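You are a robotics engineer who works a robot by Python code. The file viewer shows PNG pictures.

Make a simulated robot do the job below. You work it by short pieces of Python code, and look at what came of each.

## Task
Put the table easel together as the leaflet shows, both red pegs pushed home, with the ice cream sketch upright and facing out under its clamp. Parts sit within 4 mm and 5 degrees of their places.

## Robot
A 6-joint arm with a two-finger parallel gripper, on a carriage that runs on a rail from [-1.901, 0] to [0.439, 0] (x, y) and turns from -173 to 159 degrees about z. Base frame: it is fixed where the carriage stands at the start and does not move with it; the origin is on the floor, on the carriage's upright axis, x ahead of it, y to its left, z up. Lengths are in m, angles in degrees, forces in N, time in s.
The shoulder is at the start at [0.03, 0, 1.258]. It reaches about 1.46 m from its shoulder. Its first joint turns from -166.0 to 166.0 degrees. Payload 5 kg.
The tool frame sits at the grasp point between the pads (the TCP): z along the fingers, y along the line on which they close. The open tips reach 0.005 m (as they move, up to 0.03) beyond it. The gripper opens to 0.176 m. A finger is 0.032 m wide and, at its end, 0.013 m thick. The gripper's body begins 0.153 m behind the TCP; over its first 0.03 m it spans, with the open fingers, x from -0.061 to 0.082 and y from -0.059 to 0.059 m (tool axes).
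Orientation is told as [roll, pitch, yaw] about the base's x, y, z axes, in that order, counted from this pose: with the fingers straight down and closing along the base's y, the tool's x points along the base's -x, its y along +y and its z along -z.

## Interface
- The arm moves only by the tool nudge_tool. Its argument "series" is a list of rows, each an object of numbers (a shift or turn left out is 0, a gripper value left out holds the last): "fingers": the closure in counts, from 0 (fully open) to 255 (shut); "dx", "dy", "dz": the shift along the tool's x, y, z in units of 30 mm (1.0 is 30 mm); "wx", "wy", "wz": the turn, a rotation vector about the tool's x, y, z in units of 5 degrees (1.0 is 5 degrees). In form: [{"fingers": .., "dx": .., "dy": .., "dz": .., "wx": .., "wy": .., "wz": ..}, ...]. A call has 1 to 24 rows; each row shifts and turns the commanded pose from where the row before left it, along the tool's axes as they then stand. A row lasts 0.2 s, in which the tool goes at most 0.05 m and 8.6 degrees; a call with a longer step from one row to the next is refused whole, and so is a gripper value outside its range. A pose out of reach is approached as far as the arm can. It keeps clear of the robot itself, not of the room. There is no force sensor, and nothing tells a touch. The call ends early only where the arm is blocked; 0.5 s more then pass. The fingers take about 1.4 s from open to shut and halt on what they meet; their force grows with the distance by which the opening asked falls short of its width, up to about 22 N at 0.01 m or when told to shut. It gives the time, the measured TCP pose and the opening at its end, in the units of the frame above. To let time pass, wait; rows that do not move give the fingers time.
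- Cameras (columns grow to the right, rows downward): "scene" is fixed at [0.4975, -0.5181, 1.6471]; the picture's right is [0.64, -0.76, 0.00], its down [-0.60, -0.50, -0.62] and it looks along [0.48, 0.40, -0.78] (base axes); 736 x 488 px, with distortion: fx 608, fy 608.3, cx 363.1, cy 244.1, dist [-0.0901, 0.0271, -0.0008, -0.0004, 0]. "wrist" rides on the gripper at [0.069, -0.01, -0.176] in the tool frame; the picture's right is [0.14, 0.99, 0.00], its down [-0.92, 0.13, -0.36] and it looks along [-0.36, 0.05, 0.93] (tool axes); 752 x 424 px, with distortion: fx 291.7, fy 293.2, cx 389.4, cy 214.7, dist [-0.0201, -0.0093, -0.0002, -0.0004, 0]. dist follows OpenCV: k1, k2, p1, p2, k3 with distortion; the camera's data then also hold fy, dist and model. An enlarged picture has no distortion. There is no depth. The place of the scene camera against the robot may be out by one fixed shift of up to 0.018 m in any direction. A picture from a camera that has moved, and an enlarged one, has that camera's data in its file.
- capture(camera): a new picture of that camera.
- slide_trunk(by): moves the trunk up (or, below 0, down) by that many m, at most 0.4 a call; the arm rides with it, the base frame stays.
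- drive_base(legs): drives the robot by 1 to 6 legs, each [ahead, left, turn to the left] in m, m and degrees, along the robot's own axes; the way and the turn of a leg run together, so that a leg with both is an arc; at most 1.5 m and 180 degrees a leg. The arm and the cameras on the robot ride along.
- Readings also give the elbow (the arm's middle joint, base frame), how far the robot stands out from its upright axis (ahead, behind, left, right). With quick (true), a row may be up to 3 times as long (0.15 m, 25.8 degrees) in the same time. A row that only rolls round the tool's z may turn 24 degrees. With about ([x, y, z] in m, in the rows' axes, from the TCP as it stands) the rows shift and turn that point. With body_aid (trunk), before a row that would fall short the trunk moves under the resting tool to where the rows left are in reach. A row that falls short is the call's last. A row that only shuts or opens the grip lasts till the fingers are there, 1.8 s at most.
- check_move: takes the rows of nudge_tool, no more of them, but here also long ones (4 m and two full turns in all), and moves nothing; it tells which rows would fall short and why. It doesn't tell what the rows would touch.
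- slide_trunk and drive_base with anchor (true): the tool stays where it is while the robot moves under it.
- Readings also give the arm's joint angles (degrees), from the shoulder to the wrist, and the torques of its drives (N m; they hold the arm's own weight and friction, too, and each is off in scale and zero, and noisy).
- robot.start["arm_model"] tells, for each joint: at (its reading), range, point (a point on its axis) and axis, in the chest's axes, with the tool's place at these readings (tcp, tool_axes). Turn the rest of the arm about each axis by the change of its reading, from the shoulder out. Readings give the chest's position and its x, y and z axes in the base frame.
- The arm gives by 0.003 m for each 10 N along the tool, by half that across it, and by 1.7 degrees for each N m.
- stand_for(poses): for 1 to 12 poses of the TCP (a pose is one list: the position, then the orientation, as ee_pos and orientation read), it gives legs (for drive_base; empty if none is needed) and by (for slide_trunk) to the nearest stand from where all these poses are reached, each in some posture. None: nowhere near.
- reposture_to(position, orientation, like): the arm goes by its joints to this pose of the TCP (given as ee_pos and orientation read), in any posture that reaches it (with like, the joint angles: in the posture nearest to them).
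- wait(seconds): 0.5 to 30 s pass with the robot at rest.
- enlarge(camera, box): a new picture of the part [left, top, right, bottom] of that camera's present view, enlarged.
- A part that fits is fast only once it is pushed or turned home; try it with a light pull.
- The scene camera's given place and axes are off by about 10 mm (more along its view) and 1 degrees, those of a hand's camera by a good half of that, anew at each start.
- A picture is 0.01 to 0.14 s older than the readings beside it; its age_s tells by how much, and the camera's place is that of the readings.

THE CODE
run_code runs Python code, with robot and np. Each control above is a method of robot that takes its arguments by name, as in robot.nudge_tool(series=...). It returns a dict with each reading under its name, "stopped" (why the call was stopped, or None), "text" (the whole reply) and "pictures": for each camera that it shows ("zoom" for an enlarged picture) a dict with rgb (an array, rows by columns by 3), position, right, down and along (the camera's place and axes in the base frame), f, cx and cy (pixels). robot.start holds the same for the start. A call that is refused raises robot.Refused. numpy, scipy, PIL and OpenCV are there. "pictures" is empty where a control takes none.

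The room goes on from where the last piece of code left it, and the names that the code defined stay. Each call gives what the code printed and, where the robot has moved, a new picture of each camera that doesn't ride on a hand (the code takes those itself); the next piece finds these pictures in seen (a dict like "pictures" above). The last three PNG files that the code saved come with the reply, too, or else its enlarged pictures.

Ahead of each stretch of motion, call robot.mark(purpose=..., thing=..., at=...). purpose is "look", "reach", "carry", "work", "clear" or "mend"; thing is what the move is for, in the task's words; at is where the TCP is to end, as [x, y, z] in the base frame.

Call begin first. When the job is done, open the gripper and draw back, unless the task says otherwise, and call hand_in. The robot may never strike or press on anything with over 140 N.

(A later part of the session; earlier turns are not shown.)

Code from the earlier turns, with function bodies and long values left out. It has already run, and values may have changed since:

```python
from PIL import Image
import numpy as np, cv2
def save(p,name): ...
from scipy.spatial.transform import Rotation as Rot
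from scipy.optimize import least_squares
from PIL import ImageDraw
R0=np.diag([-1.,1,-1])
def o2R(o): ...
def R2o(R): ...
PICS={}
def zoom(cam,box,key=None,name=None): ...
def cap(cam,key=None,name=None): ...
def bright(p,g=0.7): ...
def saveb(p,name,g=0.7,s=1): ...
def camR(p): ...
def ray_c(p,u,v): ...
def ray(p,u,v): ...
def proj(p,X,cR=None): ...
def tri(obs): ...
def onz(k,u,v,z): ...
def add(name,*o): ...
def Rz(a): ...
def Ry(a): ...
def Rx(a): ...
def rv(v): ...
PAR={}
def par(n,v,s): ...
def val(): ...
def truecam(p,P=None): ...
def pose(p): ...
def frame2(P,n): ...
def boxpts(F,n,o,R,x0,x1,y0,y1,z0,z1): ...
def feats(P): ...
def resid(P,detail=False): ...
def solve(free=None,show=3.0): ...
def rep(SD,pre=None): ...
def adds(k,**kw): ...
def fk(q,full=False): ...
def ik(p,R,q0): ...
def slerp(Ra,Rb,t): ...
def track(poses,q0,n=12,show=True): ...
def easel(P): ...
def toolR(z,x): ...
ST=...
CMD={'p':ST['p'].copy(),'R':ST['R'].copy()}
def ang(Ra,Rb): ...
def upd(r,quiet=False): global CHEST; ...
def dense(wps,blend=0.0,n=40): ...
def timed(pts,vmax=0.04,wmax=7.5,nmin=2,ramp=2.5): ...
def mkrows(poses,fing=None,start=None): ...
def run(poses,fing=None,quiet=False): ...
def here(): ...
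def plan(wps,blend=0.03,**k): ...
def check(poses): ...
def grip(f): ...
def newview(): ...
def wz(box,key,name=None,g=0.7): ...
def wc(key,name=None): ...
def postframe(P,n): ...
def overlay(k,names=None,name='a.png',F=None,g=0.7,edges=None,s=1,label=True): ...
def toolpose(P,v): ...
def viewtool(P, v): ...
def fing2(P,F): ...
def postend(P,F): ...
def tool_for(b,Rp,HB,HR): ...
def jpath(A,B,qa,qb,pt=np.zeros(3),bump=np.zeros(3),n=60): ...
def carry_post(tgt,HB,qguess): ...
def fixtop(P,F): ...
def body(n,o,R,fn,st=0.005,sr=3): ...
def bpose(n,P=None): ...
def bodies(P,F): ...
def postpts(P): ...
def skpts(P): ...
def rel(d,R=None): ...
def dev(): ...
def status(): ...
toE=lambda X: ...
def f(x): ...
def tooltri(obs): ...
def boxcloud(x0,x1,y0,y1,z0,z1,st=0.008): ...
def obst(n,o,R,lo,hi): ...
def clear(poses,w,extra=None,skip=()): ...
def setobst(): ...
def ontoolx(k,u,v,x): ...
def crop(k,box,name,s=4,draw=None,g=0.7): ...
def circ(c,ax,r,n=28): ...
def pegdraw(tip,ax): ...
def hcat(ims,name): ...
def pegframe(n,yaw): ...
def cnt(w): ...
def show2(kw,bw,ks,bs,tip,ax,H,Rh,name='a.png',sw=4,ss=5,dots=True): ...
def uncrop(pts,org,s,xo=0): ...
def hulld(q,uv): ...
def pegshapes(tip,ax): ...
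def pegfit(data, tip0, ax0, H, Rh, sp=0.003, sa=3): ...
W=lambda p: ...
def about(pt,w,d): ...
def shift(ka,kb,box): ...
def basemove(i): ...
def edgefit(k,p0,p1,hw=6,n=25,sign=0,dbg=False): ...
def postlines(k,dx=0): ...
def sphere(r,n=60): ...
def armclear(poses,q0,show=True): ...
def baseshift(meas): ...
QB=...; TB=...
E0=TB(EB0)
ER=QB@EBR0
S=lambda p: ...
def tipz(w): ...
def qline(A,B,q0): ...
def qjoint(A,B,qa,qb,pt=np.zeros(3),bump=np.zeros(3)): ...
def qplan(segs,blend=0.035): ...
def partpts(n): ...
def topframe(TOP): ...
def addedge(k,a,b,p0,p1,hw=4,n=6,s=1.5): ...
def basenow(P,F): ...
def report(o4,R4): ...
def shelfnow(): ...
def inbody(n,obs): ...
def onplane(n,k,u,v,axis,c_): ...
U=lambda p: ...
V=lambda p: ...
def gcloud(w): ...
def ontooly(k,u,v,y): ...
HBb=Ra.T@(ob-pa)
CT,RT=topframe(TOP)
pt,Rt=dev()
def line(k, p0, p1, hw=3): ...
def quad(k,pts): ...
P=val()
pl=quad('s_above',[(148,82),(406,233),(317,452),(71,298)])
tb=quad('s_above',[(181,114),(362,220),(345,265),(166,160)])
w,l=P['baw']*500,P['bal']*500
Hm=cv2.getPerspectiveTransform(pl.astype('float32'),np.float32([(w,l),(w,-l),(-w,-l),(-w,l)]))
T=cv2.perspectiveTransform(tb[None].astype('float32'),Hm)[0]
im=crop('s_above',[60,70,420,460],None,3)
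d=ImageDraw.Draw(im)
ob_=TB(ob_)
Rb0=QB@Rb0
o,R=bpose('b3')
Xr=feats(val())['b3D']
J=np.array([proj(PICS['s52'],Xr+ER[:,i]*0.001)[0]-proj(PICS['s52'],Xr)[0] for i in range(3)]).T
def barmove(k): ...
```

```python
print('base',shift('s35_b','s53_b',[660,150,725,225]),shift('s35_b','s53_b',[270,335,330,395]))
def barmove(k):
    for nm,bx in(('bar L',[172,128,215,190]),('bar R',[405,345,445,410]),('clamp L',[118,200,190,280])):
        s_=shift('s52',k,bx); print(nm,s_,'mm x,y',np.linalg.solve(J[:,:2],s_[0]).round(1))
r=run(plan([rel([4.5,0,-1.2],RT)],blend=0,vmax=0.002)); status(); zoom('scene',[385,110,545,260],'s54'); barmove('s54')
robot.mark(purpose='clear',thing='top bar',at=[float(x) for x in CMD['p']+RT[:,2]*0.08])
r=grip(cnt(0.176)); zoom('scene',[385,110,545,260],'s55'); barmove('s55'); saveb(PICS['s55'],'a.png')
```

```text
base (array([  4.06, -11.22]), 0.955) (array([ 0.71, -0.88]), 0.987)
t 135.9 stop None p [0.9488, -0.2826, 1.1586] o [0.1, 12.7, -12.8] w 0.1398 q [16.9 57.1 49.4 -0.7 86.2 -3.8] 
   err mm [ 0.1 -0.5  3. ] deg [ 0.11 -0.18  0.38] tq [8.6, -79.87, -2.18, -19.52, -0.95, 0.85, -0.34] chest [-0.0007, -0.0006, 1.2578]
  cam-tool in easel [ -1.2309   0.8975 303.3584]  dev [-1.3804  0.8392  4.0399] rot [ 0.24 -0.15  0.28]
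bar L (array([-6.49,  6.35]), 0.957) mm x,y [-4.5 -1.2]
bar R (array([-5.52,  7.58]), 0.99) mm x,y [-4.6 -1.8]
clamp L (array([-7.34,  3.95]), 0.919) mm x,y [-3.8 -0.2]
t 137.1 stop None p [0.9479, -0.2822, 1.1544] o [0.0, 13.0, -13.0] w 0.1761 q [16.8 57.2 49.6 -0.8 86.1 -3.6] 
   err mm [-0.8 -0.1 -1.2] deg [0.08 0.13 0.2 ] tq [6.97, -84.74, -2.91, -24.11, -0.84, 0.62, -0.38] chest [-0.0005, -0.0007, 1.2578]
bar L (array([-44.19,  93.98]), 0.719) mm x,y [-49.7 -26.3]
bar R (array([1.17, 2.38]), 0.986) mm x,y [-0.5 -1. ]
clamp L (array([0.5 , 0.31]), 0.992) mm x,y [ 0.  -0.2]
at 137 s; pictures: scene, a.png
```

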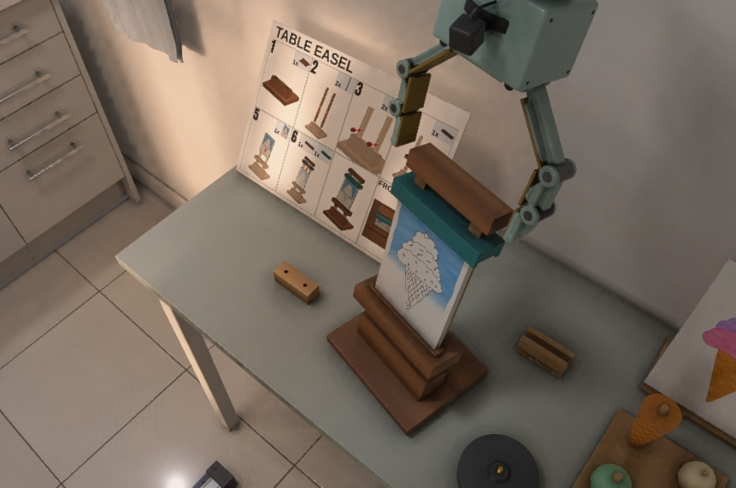

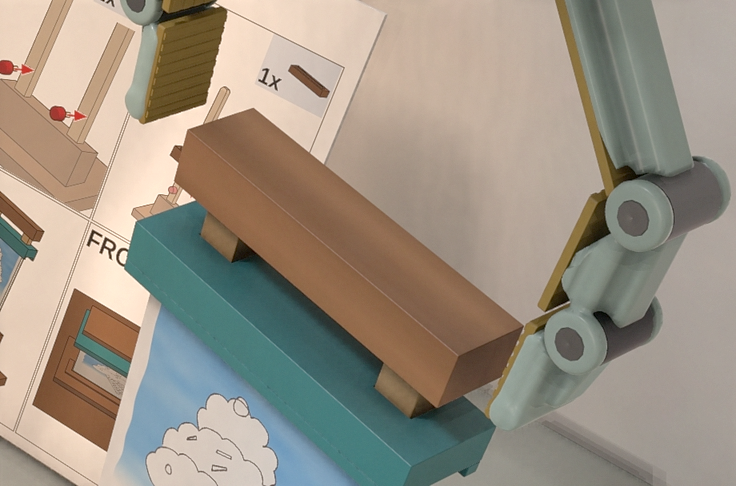

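```python
obst('bar',E0+ER@[0.004,0,0.2802],RT,[-.017,-.07,0],[.017,.07,.024])
Rf=Rz(-13)@R0
up=(CMD['p']+RT[:,2]*0.075,CMD['R']); v1=(np.array([0.83,-0.255,1.22]),slerp(CMD['R'],Rf,0.6)); end=(np.array([0.665,-0.215,1.06]),Rf)
dn,qs=qplan([up,v1,end],blend=0.04); clear(dn[14::2],0.176); armclear(dn[::3],ST['q']); ps=timed(dn,vmax=0.04,ramp=3); check(ps)
robot.mark(purpose='clear',thing='table easel',at=[float(x) for x in end[0]])
r=run(ps)
newview(); wc('w56','a.png'); wz([300,260,470,370],'w56_a','b.png'); saveb(zoom('scene',[310,130,540,440],'s56'),'c.png')
```

```text
{'bar': (46, 0, (5, 88, 6))}
 arm {} q min [17. 33. 43. -1. 32. -6.] max [ 19.  58. 115.  -0.  93.  -3.] end [ 19.  33. 115.  -0.  32.  -6.]
14 rows: every row is in reach
t 140.4 stop None p [0.6648, -0.2152, 1.0585] o [-0.1, 0.0, -13.0] w 0.1761 q [ 18.6  33.4 116.4  -0.3  30.3  -5.4] 
   err mm [-0.2 -0.2 -1.5] deg [-0.1   0.02  0.  ] tq [6.46, -59.43, -2.74, -14.8, -0.77, -0.07, -0.26] chest [-0.0006, -0.0008, 1.2578]
at 140 s; pictures: scene, a.png, b.png, c.png
```

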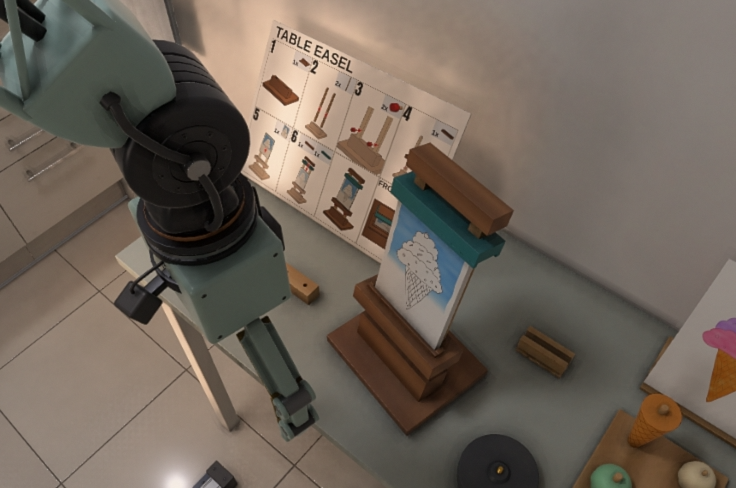

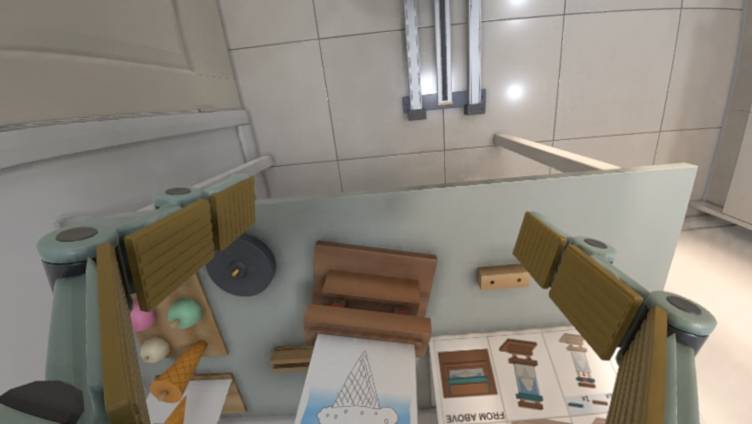

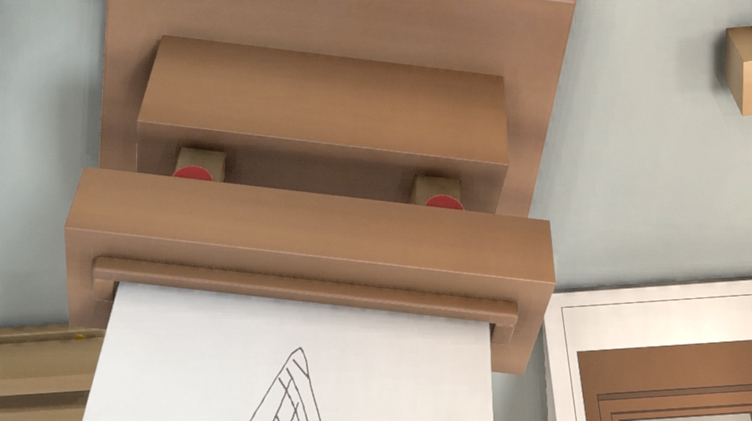

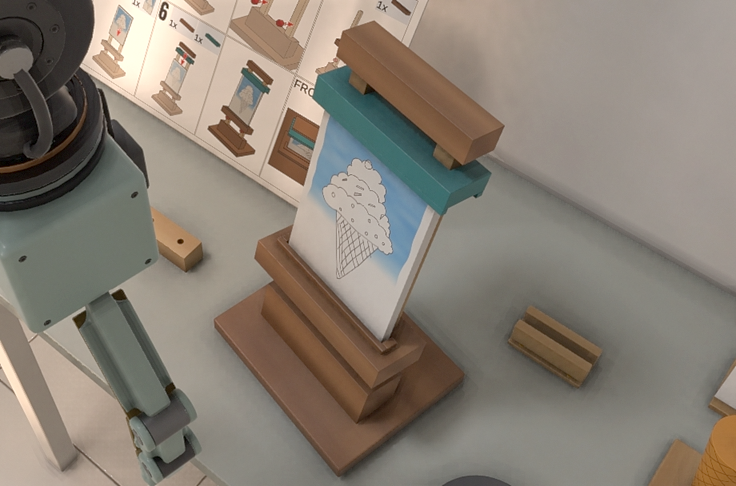

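```python
adds('w56_a',nbkD=(137,122),nbkA=(509,163),s6D0=(85,168),s6D=(65,228),s6A0=(550,220),s6A=(555,283))
SD=solve(free=lambda k:k.startswith('v56'),show=4)
P=val()
for n,uv in(('rR',(193,166)),('rL',(444,195))):
    b,Rp=bpose(n); H=b+Rp@[-0.009,0,P['ph']]
    f=lambda x:hulld(proj(PICS['w56_a'],pegshapes(H+Rp[:,0]*(0.022-x[0]/1000),-Rp[:,0])[1]),np.array([uv],float))
    print(n,'peg stands out by mm',least_squares(f,[0.]).x.round(1))
body('b4',E0+ER@[0.004,0,0.2802],RT,partpts('tb'),0.003,1.0); PAR['b4_tz'][2]=0.0003
zoom('scene',[385,110,545,260],'s57'); print('since release',shift('s55','s57',[175,100,270,190]),shift('s55','s57',[405,345,470,410]))
adds('s55',b4A=(188,130),b4A0=(175,179),b4B=(253,108),b4D=(458,355),b4D0=(437,408),b4C=(523,326))
SD=solve(free=lambda k:k.startswith('b4_'),show=4); o,R=bpose('b4'); print('bar in easel',ER.T@(o-E0)*1000,Rot.from_matrix(ER.T@R).as_rotvec(degrees=True))
cap('scene','s_end')
for nm,bx in(('leaflet',[380,95,470,150]),('disc',[455,432,545,480]),('cone tray',[585,392,700,480]),('painting',[680,265,730,400]),('sketch holder',[513,342,560,378]),('peg holder',[296,282,322,304])): print(nm,shift('s0','s_end',bx))
saveb(PICS['s57'],'a.png')
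```

```text
Traceback (most recent call last):
  File "code114", line 3, in <module>
    SD=solve(free=lambda k:k.startswith('v56'),show=4)
  File "code12", line 78, in solve
    s=least_squares(f,x0,method='lm',max_nfev=40*len(ks))
ValueError: `max_nfev` must be None or positive integer.
at 140 s; pictures: none, as the robot has not moved
```

```python
vv=ST['view']; print(vv)
SD=solve(free=lambda k:k.startswith(vv+'_'),show=6)
P=val()
for n,uv in(('rR',(193,166)),('rL',(444,195))):
    b,Rp=bpose(n); H=b+Rp@[-0.009,0,P['ph']]
    f=lambda x:hulld(proj(PICS['w56_a'],pegshapes(H+Rp[:,0]*(0.022-x[0]/1000),-Rp[:,0])[1]),np.array([uv],float))
    print(n,'peg stands out by mm',least_squares(f,[0.]).x.round(1))
body('b4',E0+ER@[0.004,0,0.2802],RT,partpts('tb'),0.003,1.0); PAR['b4_tz'][2]=0.0003
zoom('scene',[385,110,545,260],'s57'); print('since release',shift('s55','s57',[175,100,270,190]),shift('s55','s57',[405,345,470,410]))
adds('s55',b4A=(188,130),b4A0=(175,179),b4B=(253,108),b4D=(458,355),b4D0=(437,408),b4C=(523,326))
SD=solve(free=lambda k:k.startswith('b4_'),show=6); o,R=bpose('b4'); print('bar in easel',ER.T@(o-E0)*1000,Rot.from_matrix(ER.T@R).as_rotvec(degrees=True))
cap('scene','s_end')
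for nm,bx in(('leaflet',[420,95,470,140]),('disc',[455,432,545,480]),('cone tray',[585,392,700,480]),('painting',[680,265,730,400]),('sketch holder',[513,342,560,378]),('peg holder',[296,282,322,304])): print(nm,shift('s0','s_end',bx))
saveb(PICS['s57'],'a.png')
```

```text
v53
rms 0.61 1210
rR peg stands out by mm [1.]
rL peg stands out by mm [1.1]
since release (array([-0.34, -0.43]), 0.803) (array([ 0.1 , -0.14]), 0.952)
rms 0.61 1222
bar in easel [  4.6479  -0.1839 280.1953] [0.1449 0.866  0.2446]
leaflet (array([ 0.01, -0.08]), 0.966)
disc (array([-0.39,  0.06]), 0.984)
cone tray (array([0.04, 0.04]), 0.997)
painting (array([0.03, 0.02]), 0.999)
sketch holder (array([110.8 , -35.24]), 0.801)
peg holder (array([-0.05, -0.23]), 0.985)
at 140 s; pictures: a.png
```

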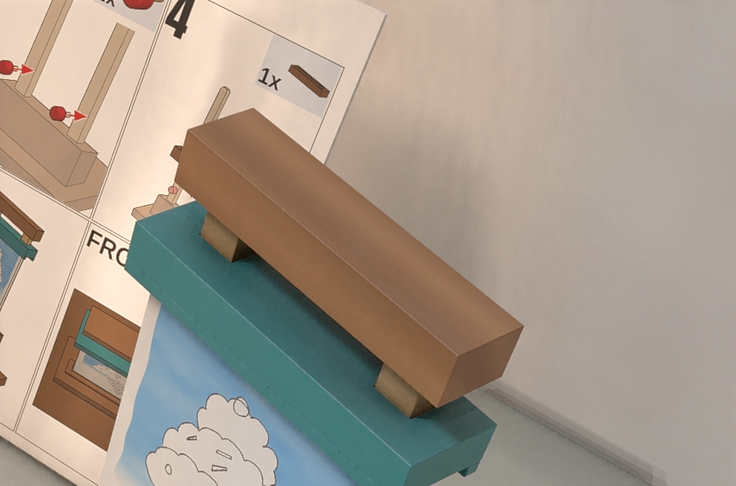

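```python
zoom('scene',[480,250,650,390],'s_sketch3'); print(shift('s_sketch','s_sketch3',[185,325,250,385]),shift('s_sketch','s_sketch3',[300,395,360,445]))
hcat([crop('s_sketch',[150,230,450,470],None,2),crop('s_sketch3',[150,230,450,470],None,2)],'a.png')
```

```text
(array([-0.1 ,  2.03]), 0.909) (array([-0.2 ,  1.42]), 0.81)
at 140 s; pictures: a.png
```

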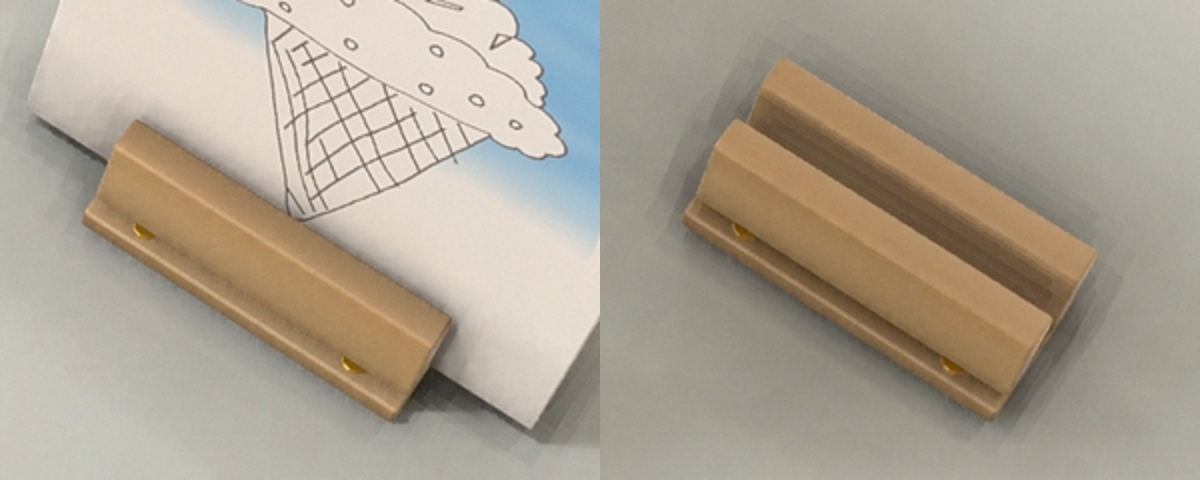

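Request:
hand_in()

```text
Handed in.
```

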